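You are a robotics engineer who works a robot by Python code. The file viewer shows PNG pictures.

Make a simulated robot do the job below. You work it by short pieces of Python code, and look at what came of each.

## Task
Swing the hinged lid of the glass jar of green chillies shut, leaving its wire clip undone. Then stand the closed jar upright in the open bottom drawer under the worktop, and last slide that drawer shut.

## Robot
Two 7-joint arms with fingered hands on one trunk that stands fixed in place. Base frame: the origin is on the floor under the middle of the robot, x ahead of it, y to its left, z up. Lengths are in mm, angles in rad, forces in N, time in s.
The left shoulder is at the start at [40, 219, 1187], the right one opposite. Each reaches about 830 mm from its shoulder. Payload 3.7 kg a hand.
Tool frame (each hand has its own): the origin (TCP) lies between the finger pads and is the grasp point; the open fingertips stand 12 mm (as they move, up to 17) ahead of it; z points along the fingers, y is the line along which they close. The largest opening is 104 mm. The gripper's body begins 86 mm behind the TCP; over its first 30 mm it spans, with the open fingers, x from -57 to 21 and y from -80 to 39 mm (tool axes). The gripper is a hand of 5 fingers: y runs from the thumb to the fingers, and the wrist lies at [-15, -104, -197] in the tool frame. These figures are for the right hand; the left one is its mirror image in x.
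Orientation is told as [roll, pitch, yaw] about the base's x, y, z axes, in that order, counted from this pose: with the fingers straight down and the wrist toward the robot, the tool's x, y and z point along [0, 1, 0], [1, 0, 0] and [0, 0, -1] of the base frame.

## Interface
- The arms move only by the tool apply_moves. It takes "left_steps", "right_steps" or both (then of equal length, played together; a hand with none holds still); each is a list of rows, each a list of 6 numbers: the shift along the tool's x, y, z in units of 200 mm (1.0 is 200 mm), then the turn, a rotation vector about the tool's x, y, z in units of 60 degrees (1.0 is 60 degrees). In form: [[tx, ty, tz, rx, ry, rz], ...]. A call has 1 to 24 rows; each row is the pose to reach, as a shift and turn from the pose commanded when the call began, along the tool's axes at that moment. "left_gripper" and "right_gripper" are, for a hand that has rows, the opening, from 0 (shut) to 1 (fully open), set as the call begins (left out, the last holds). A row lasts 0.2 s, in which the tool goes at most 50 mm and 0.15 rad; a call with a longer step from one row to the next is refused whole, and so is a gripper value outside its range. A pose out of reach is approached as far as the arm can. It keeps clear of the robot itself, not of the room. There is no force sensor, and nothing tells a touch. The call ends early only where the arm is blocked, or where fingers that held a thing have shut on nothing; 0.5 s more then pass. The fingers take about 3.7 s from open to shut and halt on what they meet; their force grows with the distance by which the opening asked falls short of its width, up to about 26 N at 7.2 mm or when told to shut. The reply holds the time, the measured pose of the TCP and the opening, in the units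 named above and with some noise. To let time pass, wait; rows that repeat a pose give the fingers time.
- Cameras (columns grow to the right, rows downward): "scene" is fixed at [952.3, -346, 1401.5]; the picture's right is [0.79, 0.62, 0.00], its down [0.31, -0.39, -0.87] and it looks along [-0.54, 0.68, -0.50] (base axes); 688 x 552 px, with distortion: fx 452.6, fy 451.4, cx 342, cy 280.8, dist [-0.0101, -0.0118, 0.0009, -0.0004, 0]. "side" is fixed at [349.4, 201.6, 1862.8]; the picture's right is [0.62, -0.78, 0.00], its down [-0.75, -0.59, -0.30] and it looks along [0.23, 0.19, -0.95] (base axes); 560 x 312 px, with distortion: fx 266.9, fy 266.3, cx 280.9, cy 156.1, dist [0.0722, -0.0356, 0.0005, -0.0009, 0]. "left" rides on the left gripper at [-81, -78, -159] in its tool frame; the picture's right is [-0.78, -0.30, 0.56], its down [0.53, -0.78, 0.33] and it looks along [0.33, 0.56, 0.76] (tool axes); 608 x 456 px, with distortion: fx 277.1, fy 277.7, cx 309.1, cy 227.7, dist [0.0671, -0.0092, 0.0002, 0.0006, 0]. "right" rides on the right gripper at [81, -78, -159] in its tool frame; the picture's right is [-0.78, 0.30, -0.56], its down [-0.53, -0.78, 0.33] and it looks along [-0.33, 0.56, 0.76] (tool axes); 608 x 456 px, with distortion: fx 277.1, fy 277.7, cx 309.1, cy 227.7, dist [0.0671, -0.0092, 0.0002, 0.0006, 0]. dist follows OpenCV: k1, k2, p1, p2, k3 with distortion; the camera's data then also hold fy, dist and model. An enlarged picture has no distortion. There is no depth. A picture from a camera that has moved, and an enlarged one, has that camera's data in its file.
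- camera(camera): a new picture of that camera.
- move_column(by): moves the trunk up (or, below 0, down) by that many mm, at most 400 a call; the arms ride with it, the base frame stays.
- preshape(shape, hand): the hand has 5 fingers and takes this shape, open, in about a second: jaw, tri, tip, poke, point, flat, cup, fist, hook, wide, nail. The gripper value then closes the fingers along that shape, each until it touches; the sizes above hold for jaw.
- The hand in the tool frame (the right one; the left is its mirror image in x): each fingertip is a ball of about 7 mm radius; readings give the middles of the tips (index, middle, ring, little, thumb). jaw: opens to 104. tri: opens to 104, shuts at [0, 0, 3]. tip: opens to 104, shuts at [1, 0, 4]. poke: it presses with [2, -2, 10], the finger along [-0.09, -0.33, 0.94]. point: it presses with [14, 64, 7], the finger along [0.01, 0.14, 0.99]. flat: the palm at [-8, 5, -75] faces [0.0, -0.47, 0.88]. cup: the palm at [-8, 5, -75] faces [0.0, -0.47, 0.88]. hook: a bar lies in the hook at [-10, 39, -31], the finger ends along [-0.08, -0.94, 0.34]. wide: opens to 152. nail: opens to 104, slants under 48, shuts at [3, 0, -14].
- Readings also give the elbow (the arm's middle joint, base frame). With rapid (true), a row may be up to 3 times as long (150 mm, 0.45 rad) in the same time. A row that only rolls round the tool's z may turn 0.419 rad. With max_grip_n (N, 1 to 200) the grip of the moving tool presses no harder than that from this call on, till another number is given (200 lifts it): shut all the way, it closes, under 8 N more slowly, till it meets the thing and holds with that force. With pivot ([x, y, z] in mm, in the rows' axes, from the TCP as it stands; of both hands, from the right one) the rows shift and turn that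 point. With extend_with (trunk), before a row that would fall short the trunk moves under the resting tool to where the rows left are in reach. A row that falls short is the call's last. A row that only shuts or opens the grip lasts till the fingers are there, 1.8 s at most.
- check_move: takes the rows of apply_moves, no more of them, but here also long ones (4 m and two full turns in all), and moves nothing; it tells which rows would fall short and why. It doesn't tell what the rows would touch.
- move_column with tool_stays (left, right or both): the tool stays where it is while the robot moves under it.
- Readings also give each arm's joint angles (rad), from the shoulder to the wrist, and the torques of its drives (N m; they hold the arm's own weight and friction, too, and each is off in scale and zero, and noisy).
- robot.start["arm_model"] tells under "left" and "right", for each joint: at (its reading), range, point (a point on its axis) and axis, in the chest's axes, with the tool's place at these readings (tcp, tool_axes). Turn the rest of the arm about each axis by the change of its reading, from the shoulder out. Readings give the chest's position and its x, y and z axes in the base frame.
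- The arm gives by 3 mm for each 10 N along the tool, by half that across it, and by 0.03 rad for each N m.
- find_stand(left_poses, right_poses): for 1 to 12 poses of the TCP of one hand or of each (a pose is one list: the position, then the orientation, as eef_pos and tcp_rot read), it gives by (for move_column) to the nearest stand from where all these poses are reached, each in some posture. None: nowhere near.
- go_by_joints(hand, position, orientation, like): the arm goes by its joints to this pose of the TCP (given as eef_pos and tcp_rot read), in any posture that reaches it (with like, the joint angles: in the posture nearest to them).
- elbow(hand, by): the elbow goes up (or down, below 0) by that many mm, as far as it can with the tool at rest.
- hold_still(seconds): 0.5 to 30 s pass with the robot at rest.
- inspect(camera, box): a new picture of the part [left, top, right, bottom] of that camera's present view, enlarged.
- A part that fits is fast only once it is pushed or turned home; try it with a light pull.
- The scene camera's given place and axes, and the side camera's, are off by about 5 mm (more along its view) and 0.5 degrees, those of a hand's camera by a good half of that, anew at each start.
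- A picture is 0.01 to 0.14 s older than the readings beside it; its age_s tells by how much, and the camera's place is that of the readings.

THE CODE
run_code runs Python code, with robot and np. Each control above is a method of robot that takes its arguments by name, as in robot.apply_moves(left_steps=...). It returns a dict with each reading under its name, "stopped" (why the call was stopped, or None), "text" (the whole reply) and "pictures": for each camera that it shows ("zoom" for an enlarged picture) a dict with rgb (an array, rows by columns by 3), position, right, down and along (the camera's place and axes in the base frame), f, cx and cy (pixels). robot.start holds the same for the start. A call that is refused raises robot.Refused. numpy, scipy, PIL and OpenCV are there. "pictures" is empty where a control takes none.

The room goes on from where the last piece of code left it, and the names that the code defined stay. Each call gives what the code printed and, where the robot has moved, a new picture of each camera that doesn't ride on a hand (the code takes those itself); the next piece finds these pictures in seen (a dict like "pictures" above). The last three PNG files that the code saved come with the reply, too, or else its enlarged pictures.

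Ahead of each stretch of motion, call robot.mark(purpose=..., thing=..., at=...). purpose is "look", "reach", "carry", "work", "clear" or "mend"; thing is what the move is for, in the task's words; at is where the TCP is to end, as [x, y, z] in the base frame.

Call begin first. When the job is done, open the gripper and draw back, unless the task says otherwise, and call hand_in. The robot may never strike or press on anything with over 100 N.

Request:
begin()

```text
The code runs in /workdir/runs/start0.
time: 0.0
left_eef_pos: [339.0, 383.2, 1284.7]
left_tcp_rot: [-0.003, 0.002, 0.0]
left_gripper_width: 103.5
left_shape: jaw
left_fingertips: [[-5.7, 58.0, 3.7], [11.5, 58.3, 3.5], [28.2, 60.0, -0.2], [43.2, 56.7, -18.9], [0.3, -59.5, 2.3]]
left_joint angles: [0.342, 2.014, 0.394, 1.866, 1.99, -1.504, 0.435]
left_joint torques: [2.64, 7.08, 6.81, -3.78, -0.31, 0.65, 0.03]
left_elbow: [9.6, 504.0, 1326.7]
right_eef_pos: [426.0, 0.9, 1285.0]
right_tcp_rot: [0.0, 0.0, -0.001]
right_gripper_width: 103.8
right_shape: jaw
right_fingertips: [[6.0, 57.8, 3.5], [-11.4, 59.5, 4.0], [-27.6, 59.3, 0.3], [-43.0, 56.9, -19.3], [0.0, -58.9, 2.1]]
right_joint angles: [2.419, 0.293, -1.616, 1.59, -1.377, 1.578, -1.848]
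right_joint torques: [11.76, 1.77, 4.47, -4.09, -0.79, -0.25, 0.1]
right_elbow: [245.9, -290.6, 1416.7]
trunk travel left (down, up): [-424.0, 48.0]
chest position: [1.3, 2.7, 1186.0]
chest axes: [[1.0, 0.0, -0.0009], [0.0, 1.0, -0.0017], [0.0009, 0.0017, 1.0]]
at 0 s; pictures: scene, side
```

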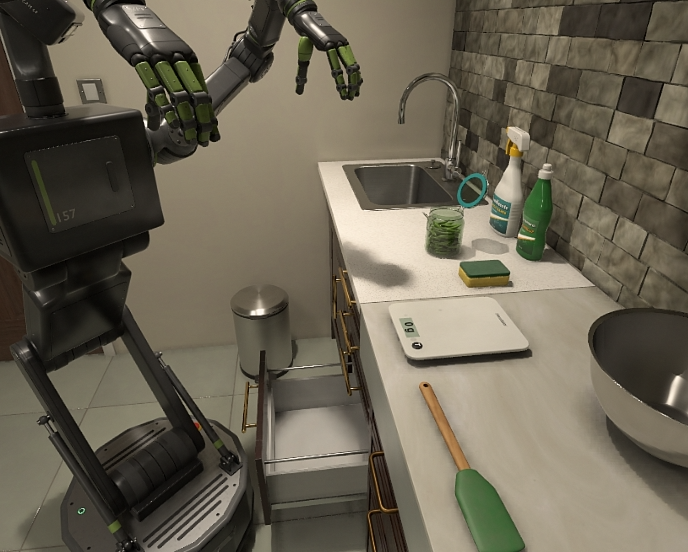

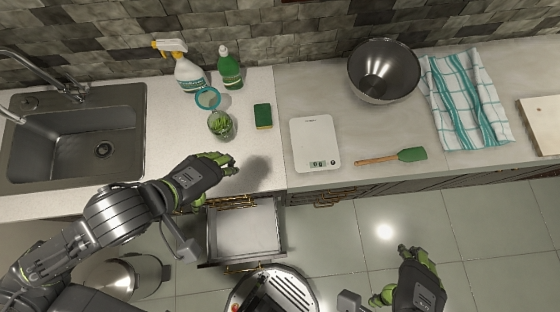

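```python
import json
print(robot.start.keys())
print(robot.start['arm_model'])
for k,v in robot.start['pictures'].items():
    print(k,{a:b for a,b in v.items() if a!='rgb'})
from PIL import Image
r=robot.inspect(camera='scene',box=[400,150,520,270]); z1=r['pictures']['zoom']; print({a:b for a,b in z1.items() if a!='rgb'}, z1['rgb'].shape)
r=robot.inspect(camera='side',box=[180,75,260,150]); z2=r['pictures']['zoom']; print({a:b for a,b in z2.items() if a!='rgb'}, z2['rgb'].shape)
r=robot.inspect(camera='scene',box=[220,320,420,540]); z3=r['pictures']['zoom']
```

```text
dict_keys(['stopped', 'text', 'time', 'left_eef_pos', 'left_tcp_rot', 'left_gripper_width', 'left_shape', 'left_fingertips', 'left_joint angles', 'left_joint torques', 'left_elbow', 'right_eef_pos', 'right_tcp_rot', 'right_gripper_width', 'right_shape', 'right_fingertips', 'right_joint angles', 'right_joint torques', 'right_elbow', 'trunk travel left (down, up)', 'chest position', 'chest axes', 'pictures', 'arm_model'])
{'left': {'at': [0.34156, 2.01341, 0.39392, 1.86593, 1.99037, -1.50412, 0.43476], 'range': [[-1.15192, 2.96706], [-0.40143, 2.56563], [-2.56563, 2.56563], [0.03491, 2.51327], [-2.86234, 2.86234], [-2.00713, 2.00713], [-3.00197, 3.00197]], 'point': [[38.9, 148.6, 0.9], [38.9, 217.1, 1.0], [25.2, 303.0, 39.5], [8.3, 500.2, 142.2], [81.4, 477.0, 199.7], [233.3, 393.2, 297.5], [266.4, 393.3, 253.6]], 'axis': [[0.0, -1.0, -0.0017], [0.9419, -0.0006, 0.3358], [0.1439, -0.9029, -0.405], [0.6417, 0.3967, -0.6564], [-0.7626, 0.421, -0.4911], [-0.3358, -0.9066, -0.2557], [-0.6025, -0.0019, 0.7981]], 'slides': [False, False, False, False, False, False, False], 'tcp': [337.9, 378.7, 100.3], 'tool_axes': [[-0.0003, 1.0, 0.0021], [1.0, 0.0003, 0.0009], [0.0009, 0.0021, -1.0]]}, 'right': {'at': [2.41955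, 0.29391, -1.6167, 1.58982, -1.37741, 1.57848, -1.84813], 'range': [[-1.15192, 2.96706], [-0.40143, 2.56563], [-2.56563, 2.56563], [0.03491, 2.51327], [-2.86234, 2.86234], [-2.00713, 2.00713], [-3.00197, 3.00197]], 'point': [[38.9, -152.7, 0.4], [38.9, -221.2, 0.2], [99.0, -248.9, 68.6], [243.9, -294.4, 231.9], [276.6, -209.8, 262.7], [319.1, -18.4, 297.5], [352.3, -18.2, 253.7]], 'axis': [[0.0, -1.0, -0.0017], [0.751, 0.0011, -0.6603], [0.632, -0.291, 0.7183], [-0.7414, 0.0428, 0.6697], [0.2135, 0.9611, 0.175], [-0.7667, 0.2758, -0.5797], [0.6038, 0.003, -0.7972]], 'slides': [False, False, False, False, False, False, False], 'tcp': [424.0, -2.7, 100.6], 'tool_axes': [[-0.0001, 1.0, 0.0037], [1.0, 0.0001, 0.0024], [0.0024, 0.0037, -1.0]]}}
scene {'position': array([ 952.3, -346. , 1401.5]), 'right': array([0.7857, 0.6186, 0.    ]), 'down': array([ 0.3077, -0.3908, -0.8675]), 'along': array([-0.5366,  0.6816, -0.4974]), 'f': 452.6, 'cx': 342.0, 'cy': 280.8, 'fy': 451.4, 'dist': array([-0.0101, -0.0118,  0.0009, -0.0004,  0.    ]), 'model': 'radial', 'age_s': 0.103}
right {'position': array([ 347.3,   83.4, 1443.7]), 'right': array([ 0.2964, -0.7759,  0.5569]), 'down': array([-0.7761, -0.5355, -0.3331]), 'along': array([ 0.5567, -0.3335, -0.7609]), 'f': 277.1, 'cx': 309.1, 'cy': 227.7, 'fy': 277.7, 'dist': array([ 0.0671, -0.0092,  0.0002,  0.0006,  0.    ]), 'model': 'radial', 'age_s': 0.051}
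left {'position': array([ 262.7,  303. , 1443.7]), 'right': array([-0.2954, -0.7768, -0.5562]), 'down': array([-0.7777,  0.5336, -0.3323]), 'along': array([ 0.5549,  0.3345, -0.7617]), 'f': 277.1, 'cx': 309.1, 'cy': 227.7, 'fy': 277.7, 'dist': array([ 0.0671, -0.0092,  0.0002,  0.0006,  0.    ]), 'model': 'radial', 'age_s': 0.033}
side {'position': array([ 349.4,  201.6, 1862.8]), 'right': array([ 0.6221, -0.783 ,  0.    ]), 'down': array([-0.7471, -0.5936, -0.2991]), 'along': array([ 0.2342,  0.186 , -0.9542]), 'f': 266.9, 'cx': 280.9, 'cy': 156.1, 'fy': 266.3, 'dist': array([ 0.0722, -0.0356,  0.0005, -0.0009,  0.    ]), 'model': 'radial', 'age_s': 0.114}
{'position': array([ 952.3, -346. , 1401.5]), 'right': array([0.7857, 0.6186, 0.    ]), 'down': array([ 0.3077, -0.3908, -0.8675]), 'along': array([-0.5366,  0.6816, -0.4974]), 'f': 2050.8, 'cx': -192.4, 'cy': 596.9, 'age_s': 0.103} (548, 688, 3)
{'position': array([ 349.4,  201.6, 1862.8]), 'right': array([ 0.6221, -0.783 ,  0.    ]), 'down': array([-0.7471, -0.5936, -0.2991]), 'along': array([ 0.2342,  0.186 , -0.9542]), 'f': 1114.3, 'cx': 531.7, 'cy': 337.1, 'age_s': 0.114} (312, 560, 3)
at 0 s; pictures: 002_zoom.png, 003_zoom.png, 004_zoom.png
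```

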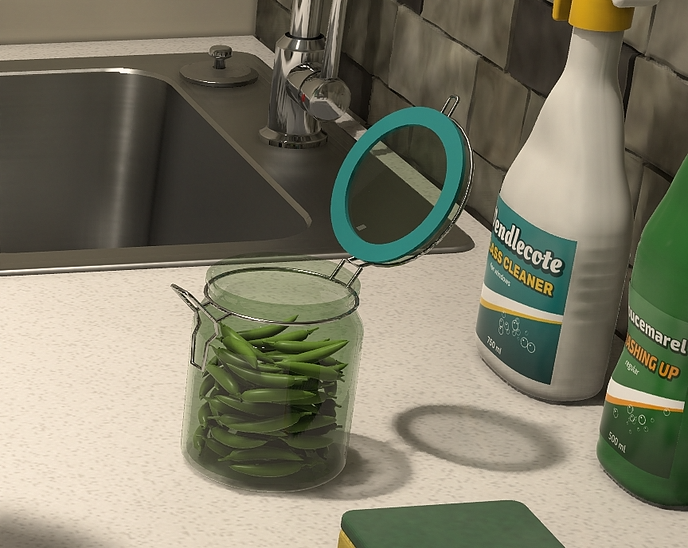

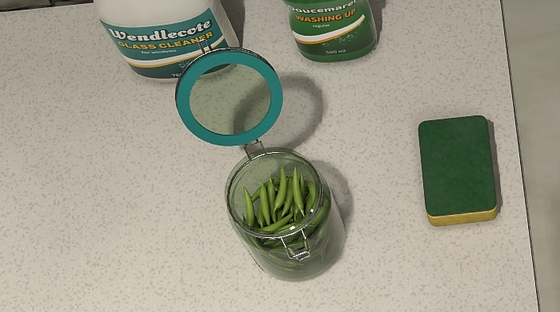

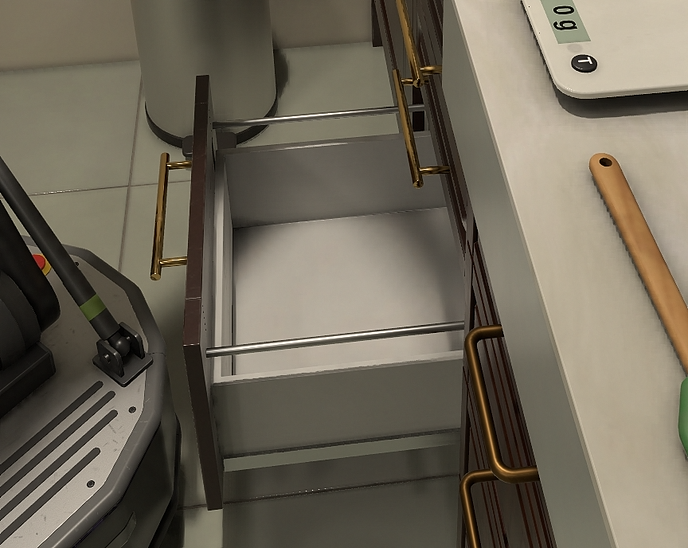

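```python
import cv2
from scipy.spatial.transform import Rotation as Rot
from scipy.optimize import least_squares
def ray(p,u,v):
    fx=p['f']; fy=p.get('fy',fx)
    if 'dist' in p and p['dist'] is not None:
        K=np.array([[fx,0,p['cx']],[0,fy,p['cy']],[0,0,1]])
        x,y=cv2.undistortPoints(np.array([[[u,v]]],float),K,np.array(p['dist'],float))[0,0]
    else:
        x=(u-p['cx'])/fx; y=(v-p['cy'])/fy
    d=np.array(p['along'])+x*np.array(p['right'])+y*np.array(p['down'])
    return np.array(p['position'],float), d/np.linalg.norm(d)
def proj(p,P):
    P=np.atleast_2d(np.array(P,float))-np.array(p['position'])
    x=P@np.array(p['right']); y=P@np.array(p['down']); z=P@np.array(p['along'])
    x=x/z;y=y/z
    if 'dist' in p and p['dist'] is not None:
        k1,k2,p1,p2,k3=p['dist']; r2=x*x+y*y
        s=1+k1*r2+k2*r2*r2
        x,y=x*s+2*p1*x*y+p2*(r2+2*x*x), y*s+p1*(r2+2*y*y)+2*p2*x*y
    return np.stack([p['f']*x+p['cx'],p.get('fy',p['f'])*y+p['cy']],1)
def tri(*obs):
    A=np.zeros((3,3));b=np.zeros(3);rs=[]
    for p,u,v in obs:
        o,d=ray(p,u,v); M=np.eye(3)-np.outer(d,d);A+=M;b+=M@o;rs.append((o,M))
    X=np.linalg.solve(A,b)
    return X.round(1),[round(float(np.linalg.norm(M@(X-o))),1) for o,M in rs]
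def onz(p,u,v,z):
    o,d=ray(p,u,v); return (o+d*(z-o[2])/d[2]).round(1)
def save(p,name,scale=1):
    im=p['rgb'] if isinstance(p,dict) else p
    im=Image.fromarray(np.asarray(im).astype(np.uint8))
    if scale!=1: im=im.resize((int(im.width*scale),int(im.height*scale)),Image.LANCZOS)
    im.save(name)
S0=robot.start['pictures']['scene']; D0=robot.start['pictures']['side']
L0=robot.camera(camera='left')['pictures']['left']; R0=robot.camera(camera='right')['pictures']['right']
z4=robot.inspect(camera='side',box=[170,180,330,290])['pictures']['zoom']
save(L0,'L0.png',2); save(R0,'R0.png',2); save(z4,'z4.png',2)
```

```text
at 0 s; pictures: L0.png, R0.png, z4.png
```

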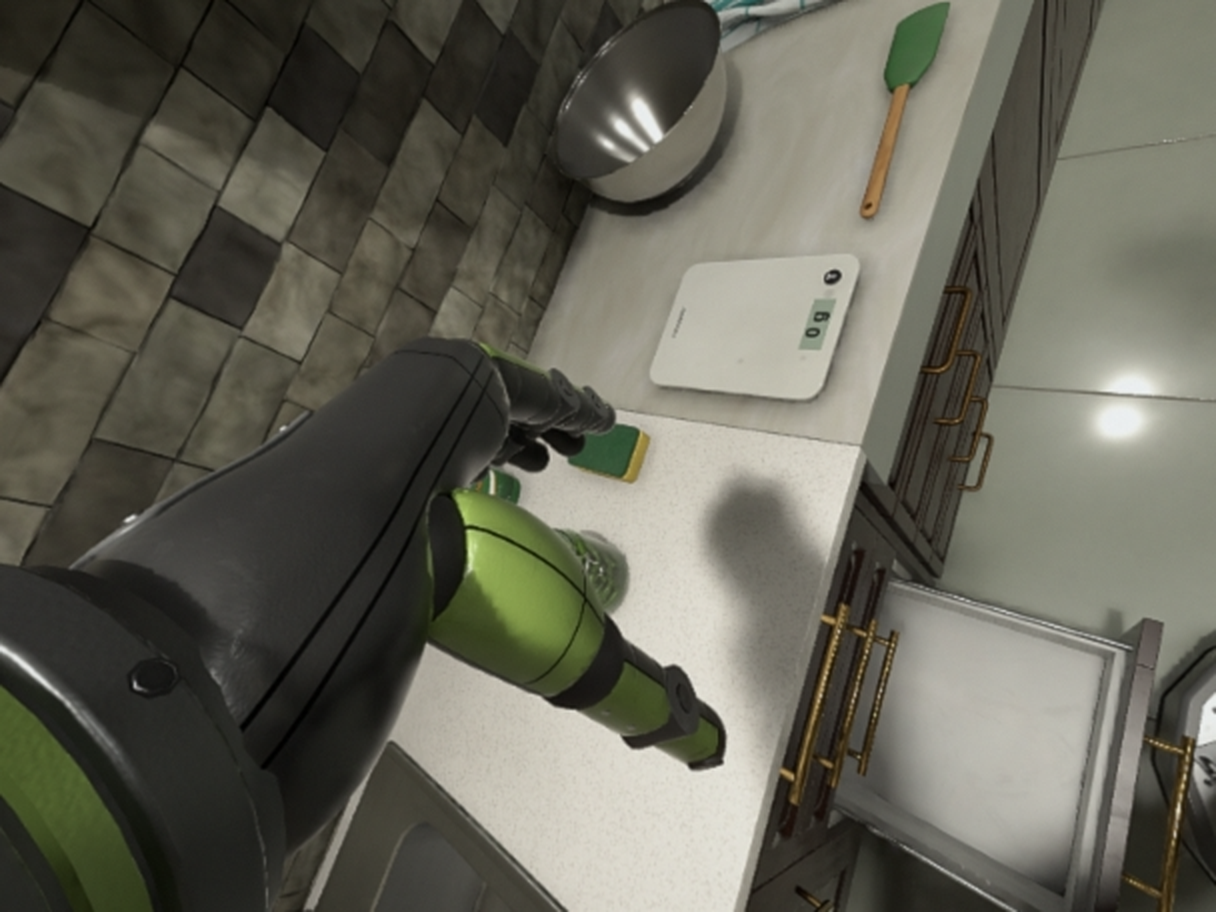

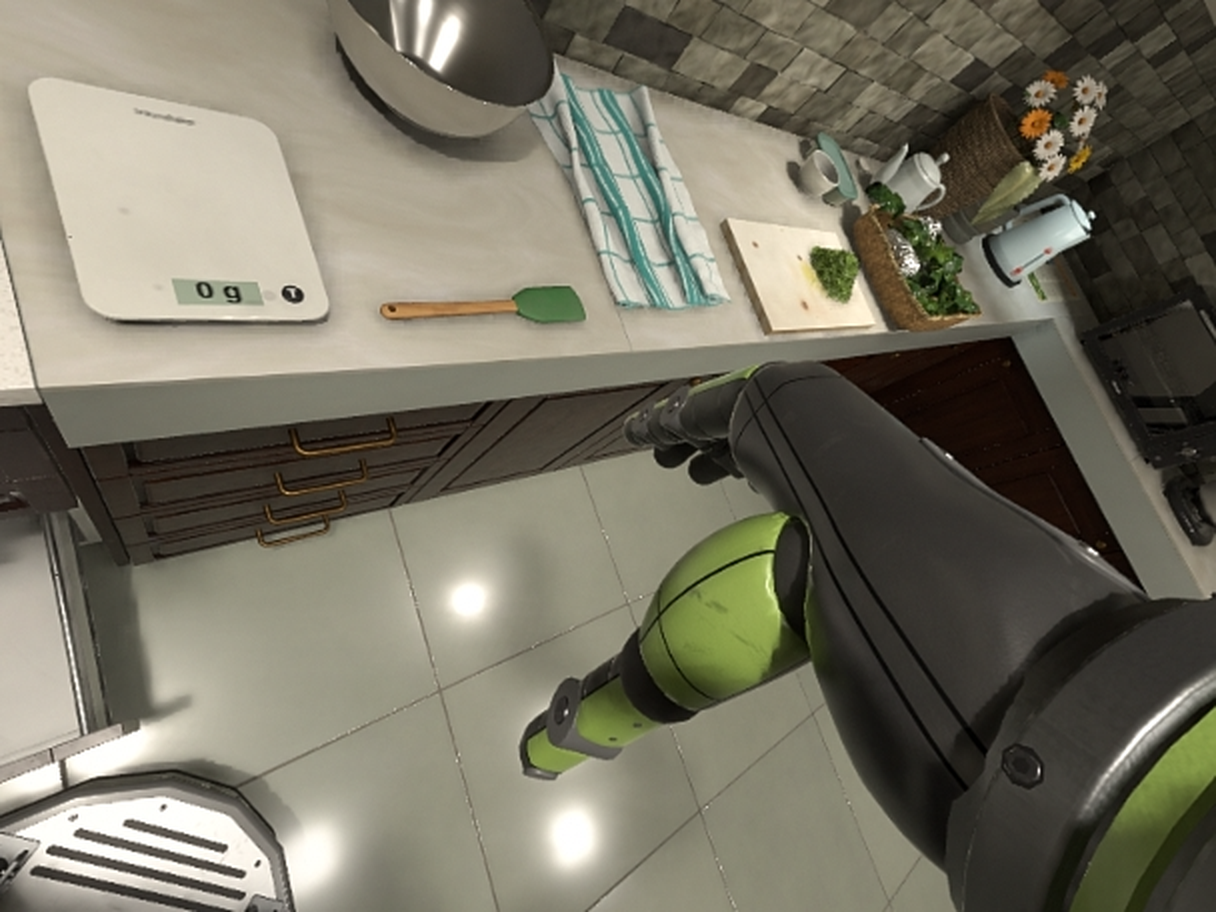

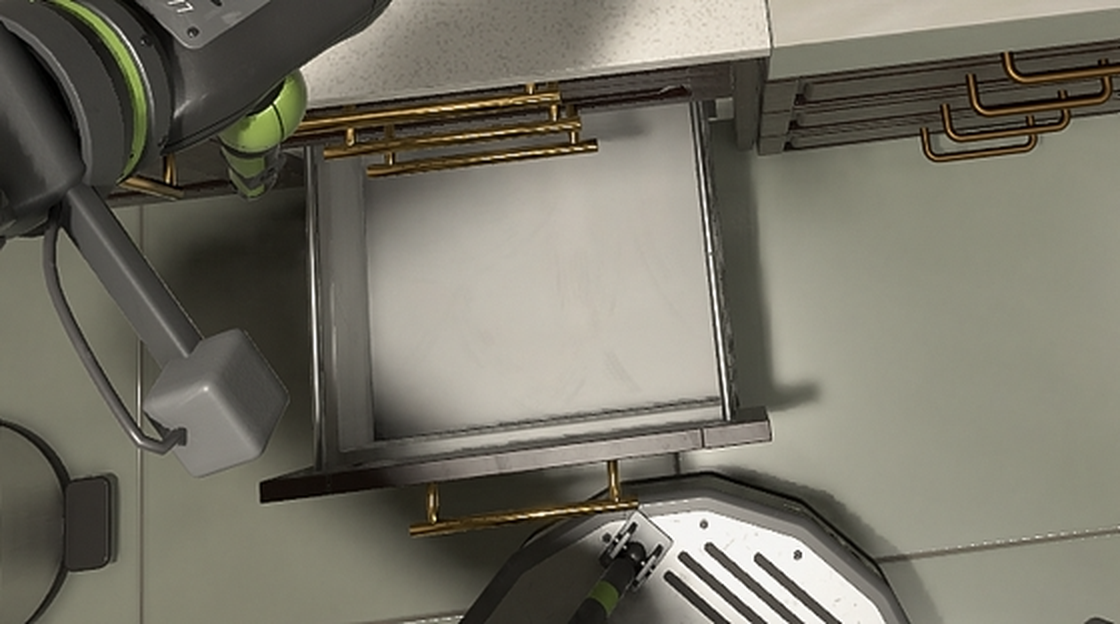

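```python
print('front top near-right outer',tri((z3,184,346),(z4,772/2,441/2)))
print('front top near-right inner',tri((z3,200,344),(z4,771/2,421/2)))
print('front top far outer',tri((z3,196,76),(z4,261/2,502/2)))
print('front top far inner',tri((z3,209,75),(z4,261/2,482/2)))
print('handle right end',tri((z3,156,278),(z4,637/2,505/2),(L0,1190/2,738/2)))
print('handle left end',tri((z3,164,155),(z4,411/2,530/2)))
print('rail right front',tri((z3,207,353),(z4,728/2,420/2)))
print('floor far-left front corner',tri((z3,234,229),(z4,374/2,440/2)))
print('third handle right end',tri((z3,418,184),(z4,597/2,146/2),(L0,895/2,633/2)))
print('third handle left end',tri((z3,396,72),(z4,368/2,172/2),(L0,863/2,773/2)))
print('worktop seam corner',tri((S0,358,303),(z4,770/2,55/2),(L0,862/2,447/2),(R0,36/2,388/2)))
print('lid loop tip',tri((z1,455,97),(z2,205,35)))
print('lid ring center',tri((z1,397,185),(z2,230,100)))
print('hinge',tri((z1,352,262),(z2,253,145)))
print('clip tip',tri((z1,175,288),(z2,300,255)))
print('sponge corner', tri((z1,525,503),(z2,419,121)))
za=robot.inspect(camera='scene',box=[415,160,505,265])['pictures']['zoom']
zb=robot.inspect(camera='side',box=[190,82,245,145])['pictures']['zoom']
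zc=robot.inspect(camera='scene',box=[310,240,400,420])['pictures']['zoom']
save(za,'za.png',2);save(zb,'zb.png',3);save(zc,'zc.png',2)
```

```text
front top near-right outer (array([306. , 124. , 436.8]), [2.8, 2.8])
front top near-right inner (array([318.3, 134.9, 438.8]), [2.8, 2.8])
front top far outer (array([ -8.2, 435.9, 436.3]), [5.6, 5.6])
front top far inner (array([  4. , 447.6, 436.6]), [4.8, 4.8])
handle right end (array([189.4, 184.7, 401.1]), [3.7, 1.7, 2.7])
handle left end (array([ 50.1, 322.6, 408. ]), [5.2, 5.2])
rail right front (array([292.9, 162.7, 377.5]), [3.6, 3.6])
floor far-left front corner (array([ 45.1, 428.8, 186.8]), [4.5, 4.5])
third handle right end (array([400.6, 398.9, 509.2]), [5.4, 4.4, 4.3])
third handle left end (array([260.7, 536. , 513.2]), [5.2, 4.5, 1.1])
worktop seam corner (array([497.6, 293.6, 901.7]), [5.9, 2.9, 4.5, 2.3])
lid loop tip (array([ 566.4,  701.9, 1097.4]), [6.6, 6.6])
lid ring center (array([ 550.3,  675.9, 1052. ]), [4.2, 4.2])
hinge (array([ 540.7,  654.1, 1013.2]), [4.5, 4.5])
clip tip (array([ 490.2,  554.2, 1016.9]), [5.3, 5.3])
sponge corner (array([673.1, 592.7, 935.1]), [3.9, 3.9])
at 0 s; pictures: za.png, zb.png, zc.png
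```

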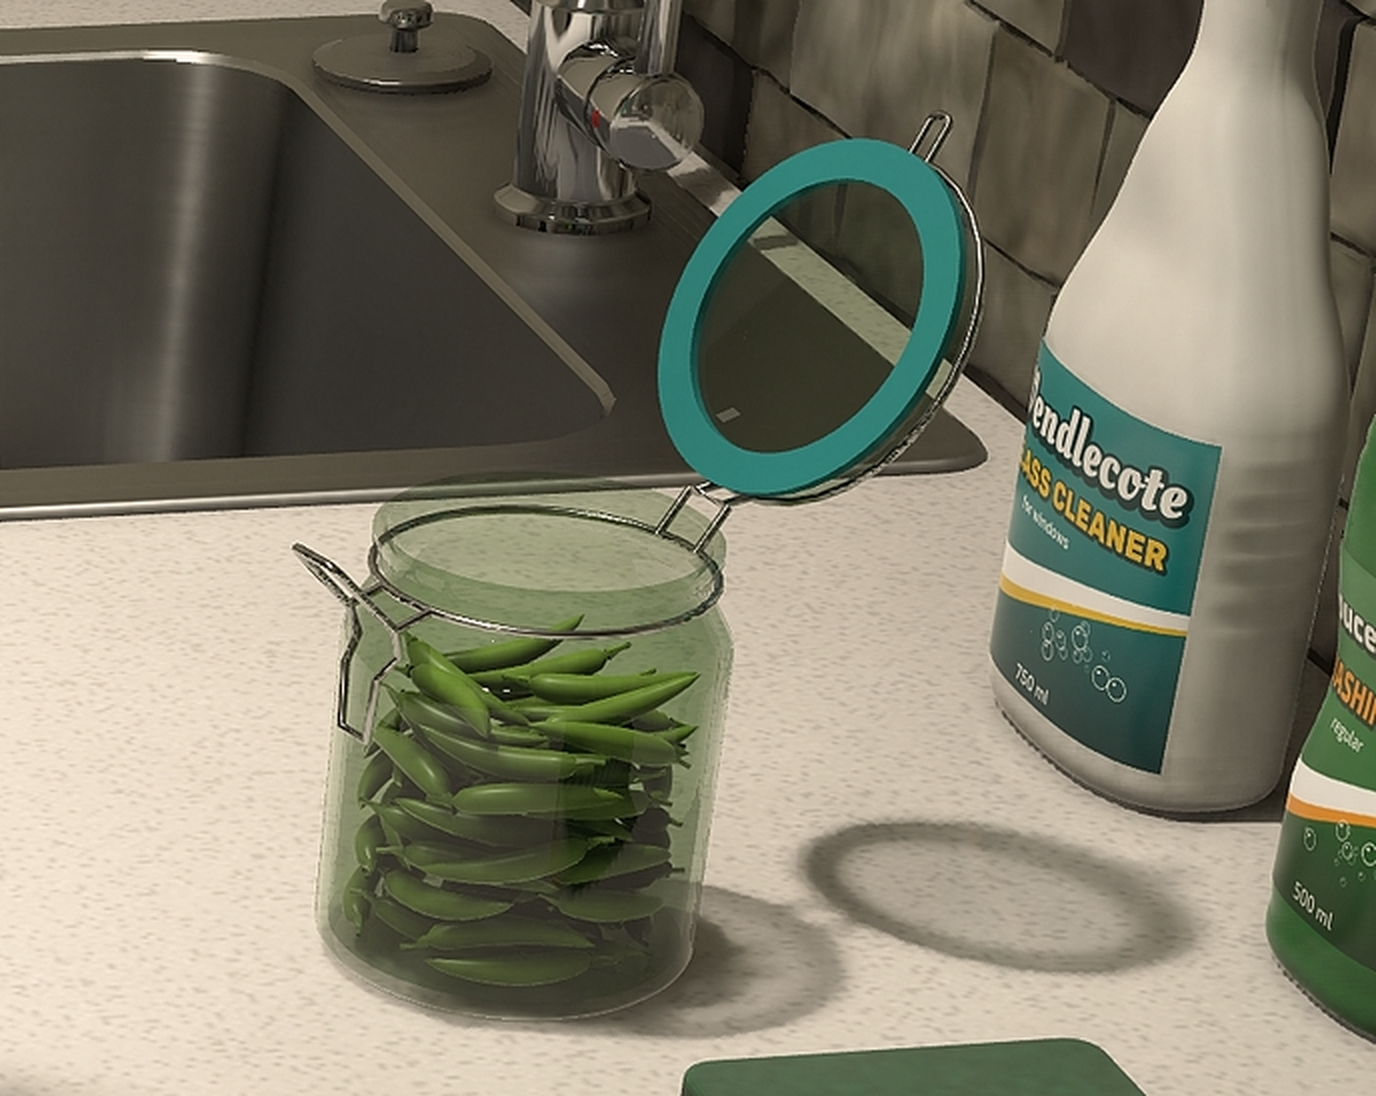

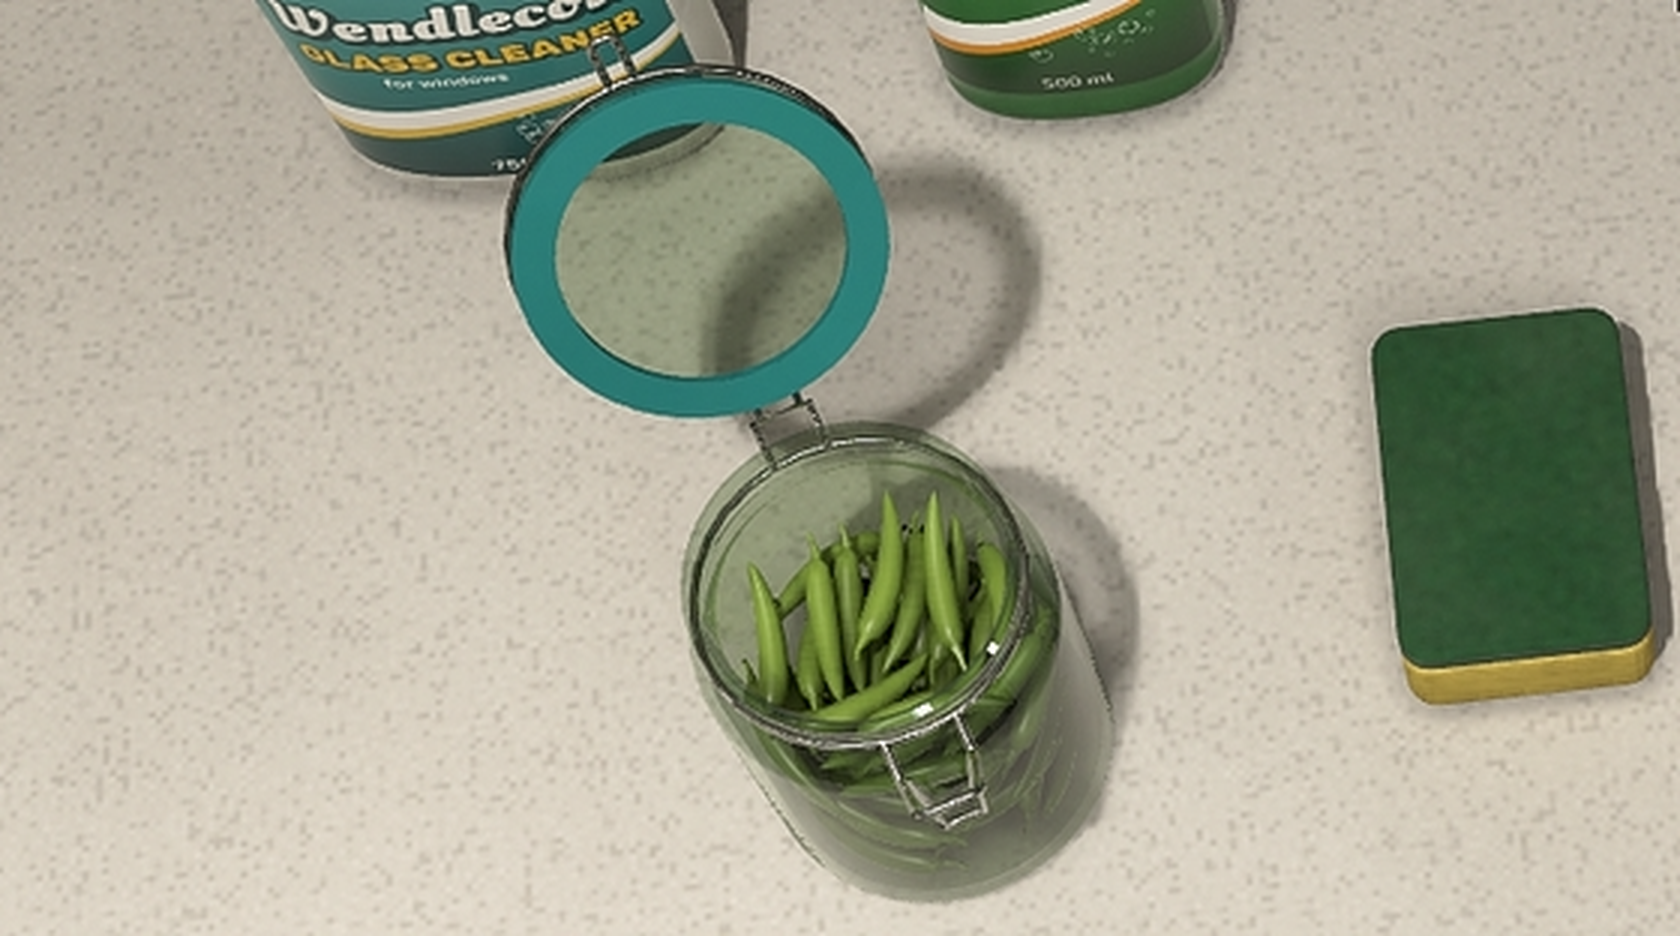

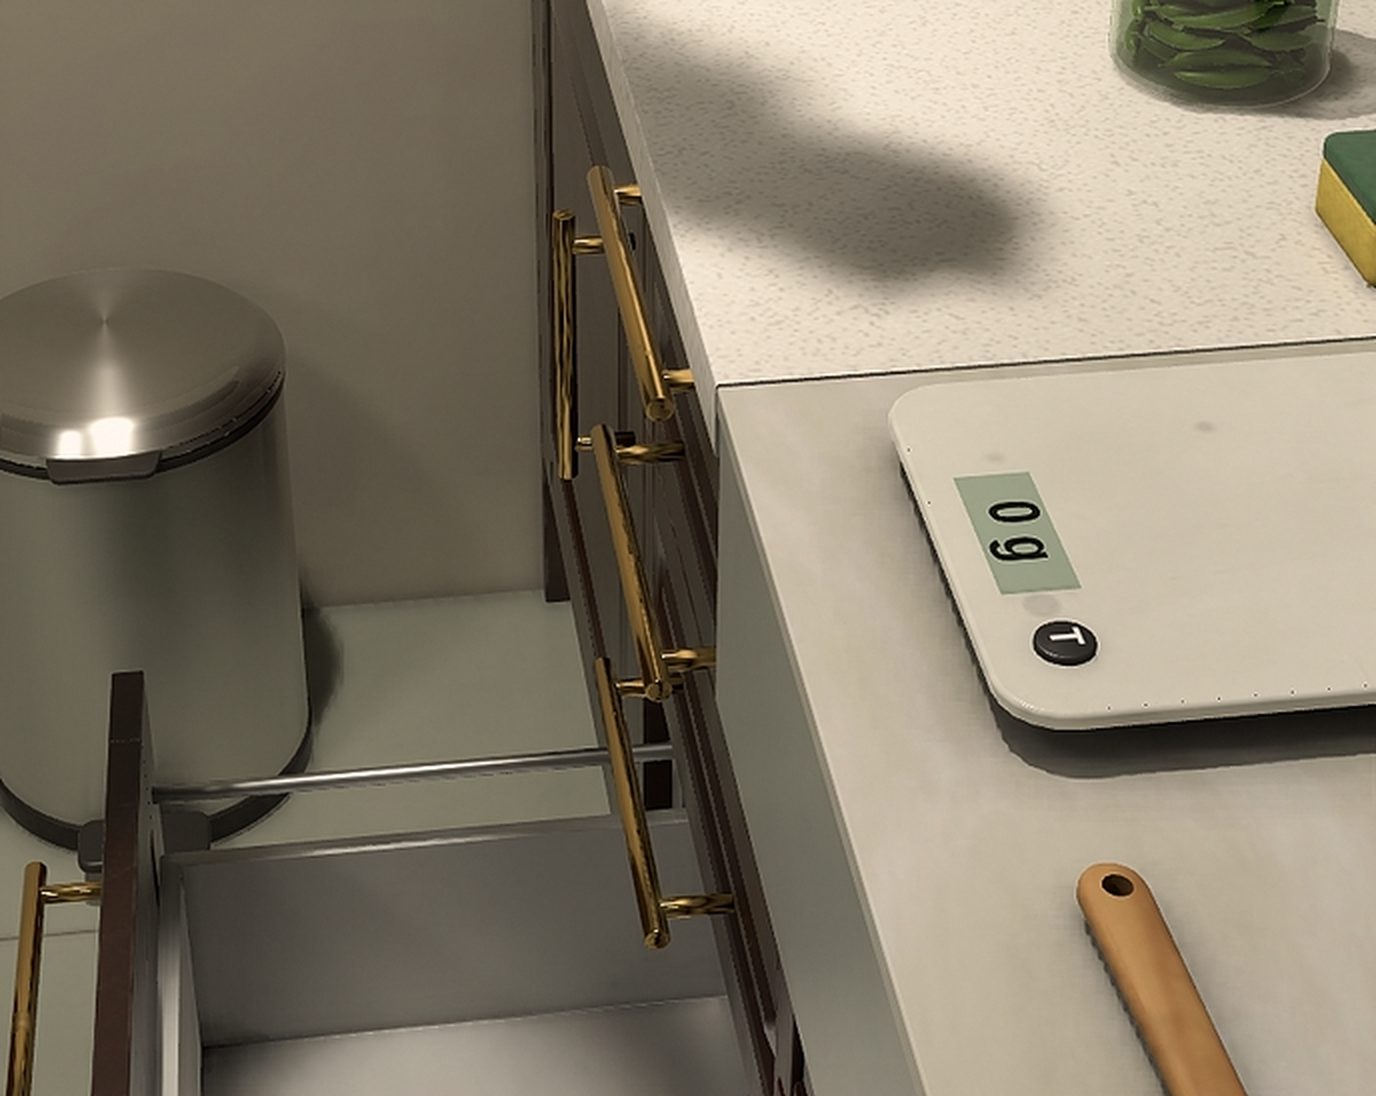

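```python
cams={'scene':S0,'side':D0,'left':L0,'right':R0}
def zoomat(cam,P,half=25,pic=None):
    p=pic or cams[cam]
    u,v=proj(p,P)[0]; H,W=p['rgb'].shape[:2]
    if not(0<u<W and 0<v<H): return None
    l=int(np.clip(u-half,0,W-2*half));t=int(np.clip(v-half,0,H-2*half))
    return robot.inspect(camera=cam,box=[l,t,l+2*half,t+2*half])['pictures']['zoom']
def crop(z,P,w=70,s=2):
    u,v=proj(z,P)[0]; u=int(round(u));v=int(round(v))
    im=Image.fromarray(z['rgb']).crop((u-w,v-w,u+w,v+w)).resize((2*w*s,2*w*s),Image.LANCZOS)
    return im,(u-w,v-w)
LM={'T':tri((S0,418,346),(L0,833/2,276/2),(R0,293/2,294/2))[0],
    'hole':tri((S0,425,385),(L0,869/2,209/2),(R0,389/2,311/2))[0],
    'seam':np.array([497.6,293.6,901.7]),
    'dcorner':np.array([306,124,436.8])}
print(LM)
sheet=Image.new('RGB',(280*4,280*4)); CZ={}
for i,(n,P) in enumerate(LM.items()):
    for j,c in enumerate(cams):
        z=zoomat(c,P,half=45 if c=='scene' else 30)
        if z is None: continue
        im,o=crop(z,P); sheet.paste(im,(280*j,280*i)); CZ[(i,j)]=(z,o)
sheet.save('sheet.png')
```

```text
{'T': array([673.7, 222.9, 918.9]), 'hole': array([726.7, 154.2, 909.8]), 'seam': array([497.6, 293.6, 901.7]), 'dcorner': array([306. , 124. , 436.8])}
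at 0 s; pictures: sheet.png
```

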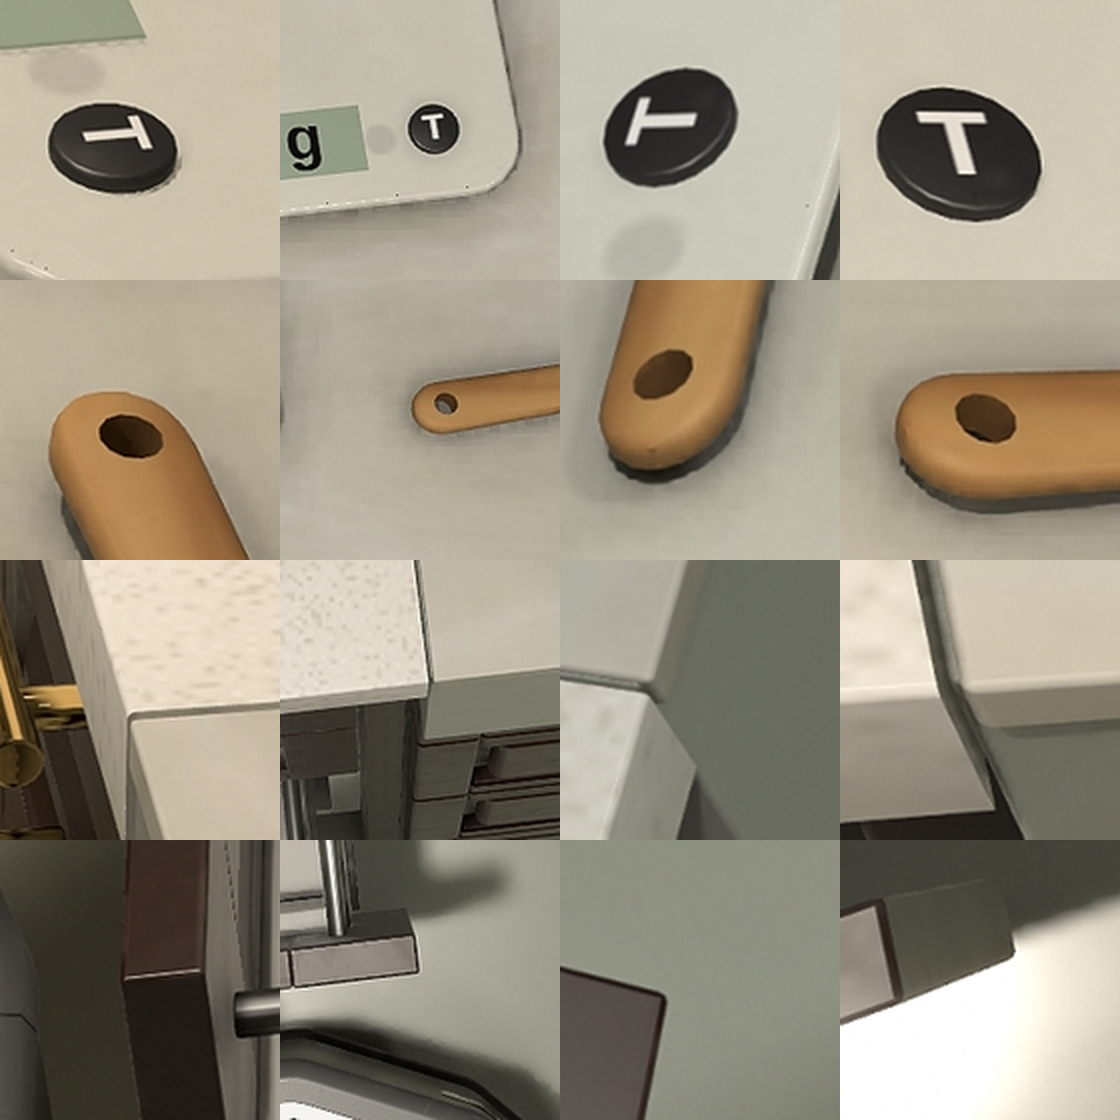

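```python
R0m=np.array([[0,1,0],[1,0,0],[0,0,-1]],float).T
def rpy2R(r): return Rot.from_euler('xyz',r).as_matrix()@R0m
def R2rpy(R): return Rot.from_matrix(R@R0m.T).as_euler('xyz')
def sh(i,j,x,y):
    z,o=CZ[(i,j)]; return (list(cams)[j],z,o[0]+(x-280*j+0.5)/2-0.5,o[1]+(y-280*i+0.5)/2-0.5)
def sc(c,z,x,y,s): return (c,z,(x+.5)/s-.5,(y+.5)/s-.5)
OBS={'T':[sh(0,0,141,132),sh(0,1,432,116),sh(0,2,635,121),sh(0,3,951,118)],
'hole':[sh(1,0,131,436),sh(1,1,446,404),sh(1,2,663,374),sh(1,3,986,418)],
'seam':[sh(2,0,131,713),sh(2,1,428,682),sh(2,2,648,688),sh(2,3,945,684)],
'dc':[sh(3,0,123,978),sh(3,1,418,972),sh(3,2,666,996),sh(3,3,899,997)],
'loop':[sc('scene',za,940,115,2),sc('side',zb,605,37,3)],
'hingeL':[sc('scene',za,692,487,2),sc('side',zb,752,420,3)],
'hingeR':[sc('scene',za,727,505,2),sc('side',zb,811,400,3)],
'dfar':[sc('scene',zc,112,673,2),sc('side',z4,261,502,2)],
'dfar2':[sc('scene',zc,142,672,2),sc('side',z4,261,482,2)],
'h3':[sc('scene',zc,656,938,2),sc('side',z4,597,146,2),sc('left',L0,895,633,2)],
'floorc':[sc('scene',zc,202,1049,2),sc('side',z4,374,440,2)],
}
COR={c:np.zeros(6) for c in cams}
def fix(c,p,cor=None):
    cor=COR[c] if cor is None else cor
    q={k:v for k,v in p.items()}
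    M=np.array([p['right'],p['down'],p['along']],float).T
    q['position']=np.array(p['position'])+M@cor[:3]
    M2=M@Rot.from_rotvec(cor[3:]).as_matrix()
    q['right'],q['down'],q['along']=M2.T
    return q
KNOWN=[]
def ba():
    names=list(OBS); X0=[tri(*[o[1:] for o in OBS[n]])[0] for n in names]
    cl=list(cams)
    def f(x):
        r=[]
        for i,c in enumerate(cl):
            k=1 if c in('scene','side') else 0.6
            r+=list(x[6*i:6*i+3]/(np.array([3.5,3.5,5])*k))+list(x[6*i+3:6*i+6]/(0.006*k))
        for j,n in enumerate(names):
            X=x[24+3*j:27+3*j]
            for c,z,u,v in OBS[n]:
                i=cl.index(c); q=fix(c,z,x[6*i:6*i+6])
                r+=list((proj(q,X)[0]-[u,v])/z['f']*np.linalg.norm(X-q['position'])/(0.7 if z['f']>1200 else 1.5 if z['f']>500 else 3))
        for c,z,u,v,X,s in KNOWN:
            i=cl.index(c); q=fix(c,z,x[6*i:6*i+6])
            r+=list((proj(q,X)[0]-[u,v])/z['f']*np.linalg.norm(X-q['position'])/s)
        return np.array(r)
    s=least_squares(f,np.concatenate([np.zeros(24)]+X0),x_scale='jac')
    for i,c in enumerate(cl): COR[c]=s.x[6*i:6*i+6]; print(c,COR[c][:3].round(1),np.degrees(COR[c][3:]).round(2))
    print('cost',s.cost,len(s.fun))
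    return {n:s.x[24+3*j:27+3*j].round(1) for j,n in enumerate(names)}
PT=ba(); print(PT)
from PIL import ImageDraw
def tips(r,h):
    R=rpy2R(r[h+'_tcp_rot']); return np.array(r[h+'_eef_pos'])+np.array(r[h+'_fingertips'])@R.T
def overlay(c,z,pts=(),lines=(),name='o.png',s=2,rad=None):
    q=fix(c,z); im=Image.fromarray(z['rgb']); im=im.resize((im.width*s,im.height*s),Image.LANCZOS); d=ImageDraw.Draw(im)
    for P in pts:
        u,v=(proj(q,P)[0]+.5)*s-.5; rr=3 if rad is None else rad*z['f']*s/((np.array(P)-q['position'])@q['along'])
        d.ellipse([u-rr,v-rr,u+rr,v+rr],outline=(255,0,0))
    for L in lines:
        uv=(proj(q,L)+.5)*s-.5; d.line([tuple(a) for a in uv],fill=(255,0,255))
    im.save(name)
st=robot.start
zh1=robot.inspect(camera='scene',box=[280,30,380,110])['pictures']['zoom']
zh2=robot.inspect(camera='scene',box=[135,80,235,160])['pictures']['zoom']
overlay('scene',zh1,tips(st,'left'),name='o1.png',rad=7)
overlay('scene',zh2,tips(st,'right'),name='o2.png',rad=7)
overlay('side',z4,tips(st,'left'),name='o3.png',rad=7)
```

```text
scene [ 2.4 -0.1  0.5] [0.02 0.27 0.1 ]
side [-0.4  0.6  2.1] [-0.09 -0.27 -0.03]
left [2.  1.6 1.2] [-0.02  0.01  0.26]
right [ 1.9 -1.5 -2.5] [ 0.11  0.14 -0.08]
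cost 5.41468052515395 86
{'T': array([677.8, 227.7, 919.4]), 'hole': array([731.7, 153.9, 910.2]), 'seam': array([500.5, 298.4, 898.5]), 'dc': array([302.3, 131.1, 430.3]), 'loop': array([ 565.2,  709.8, 1093. ]), 'hingeL': array([ 535.4,  666.7, 1008.3]), 'hingeR': array([ 547.8,  658.9, 1009. ]), 'dfar': array([-12.3, 444.4, 430.8]), 'dfar2': array([ -0.7, 456. , 429.9]), 'h3': array([399.2, 403.6, 505.7]), 'floorc': array([ 39.3, 437.7, 177.9])}
at 0 s; pictures: o1.png, o2.png, o3.png
```

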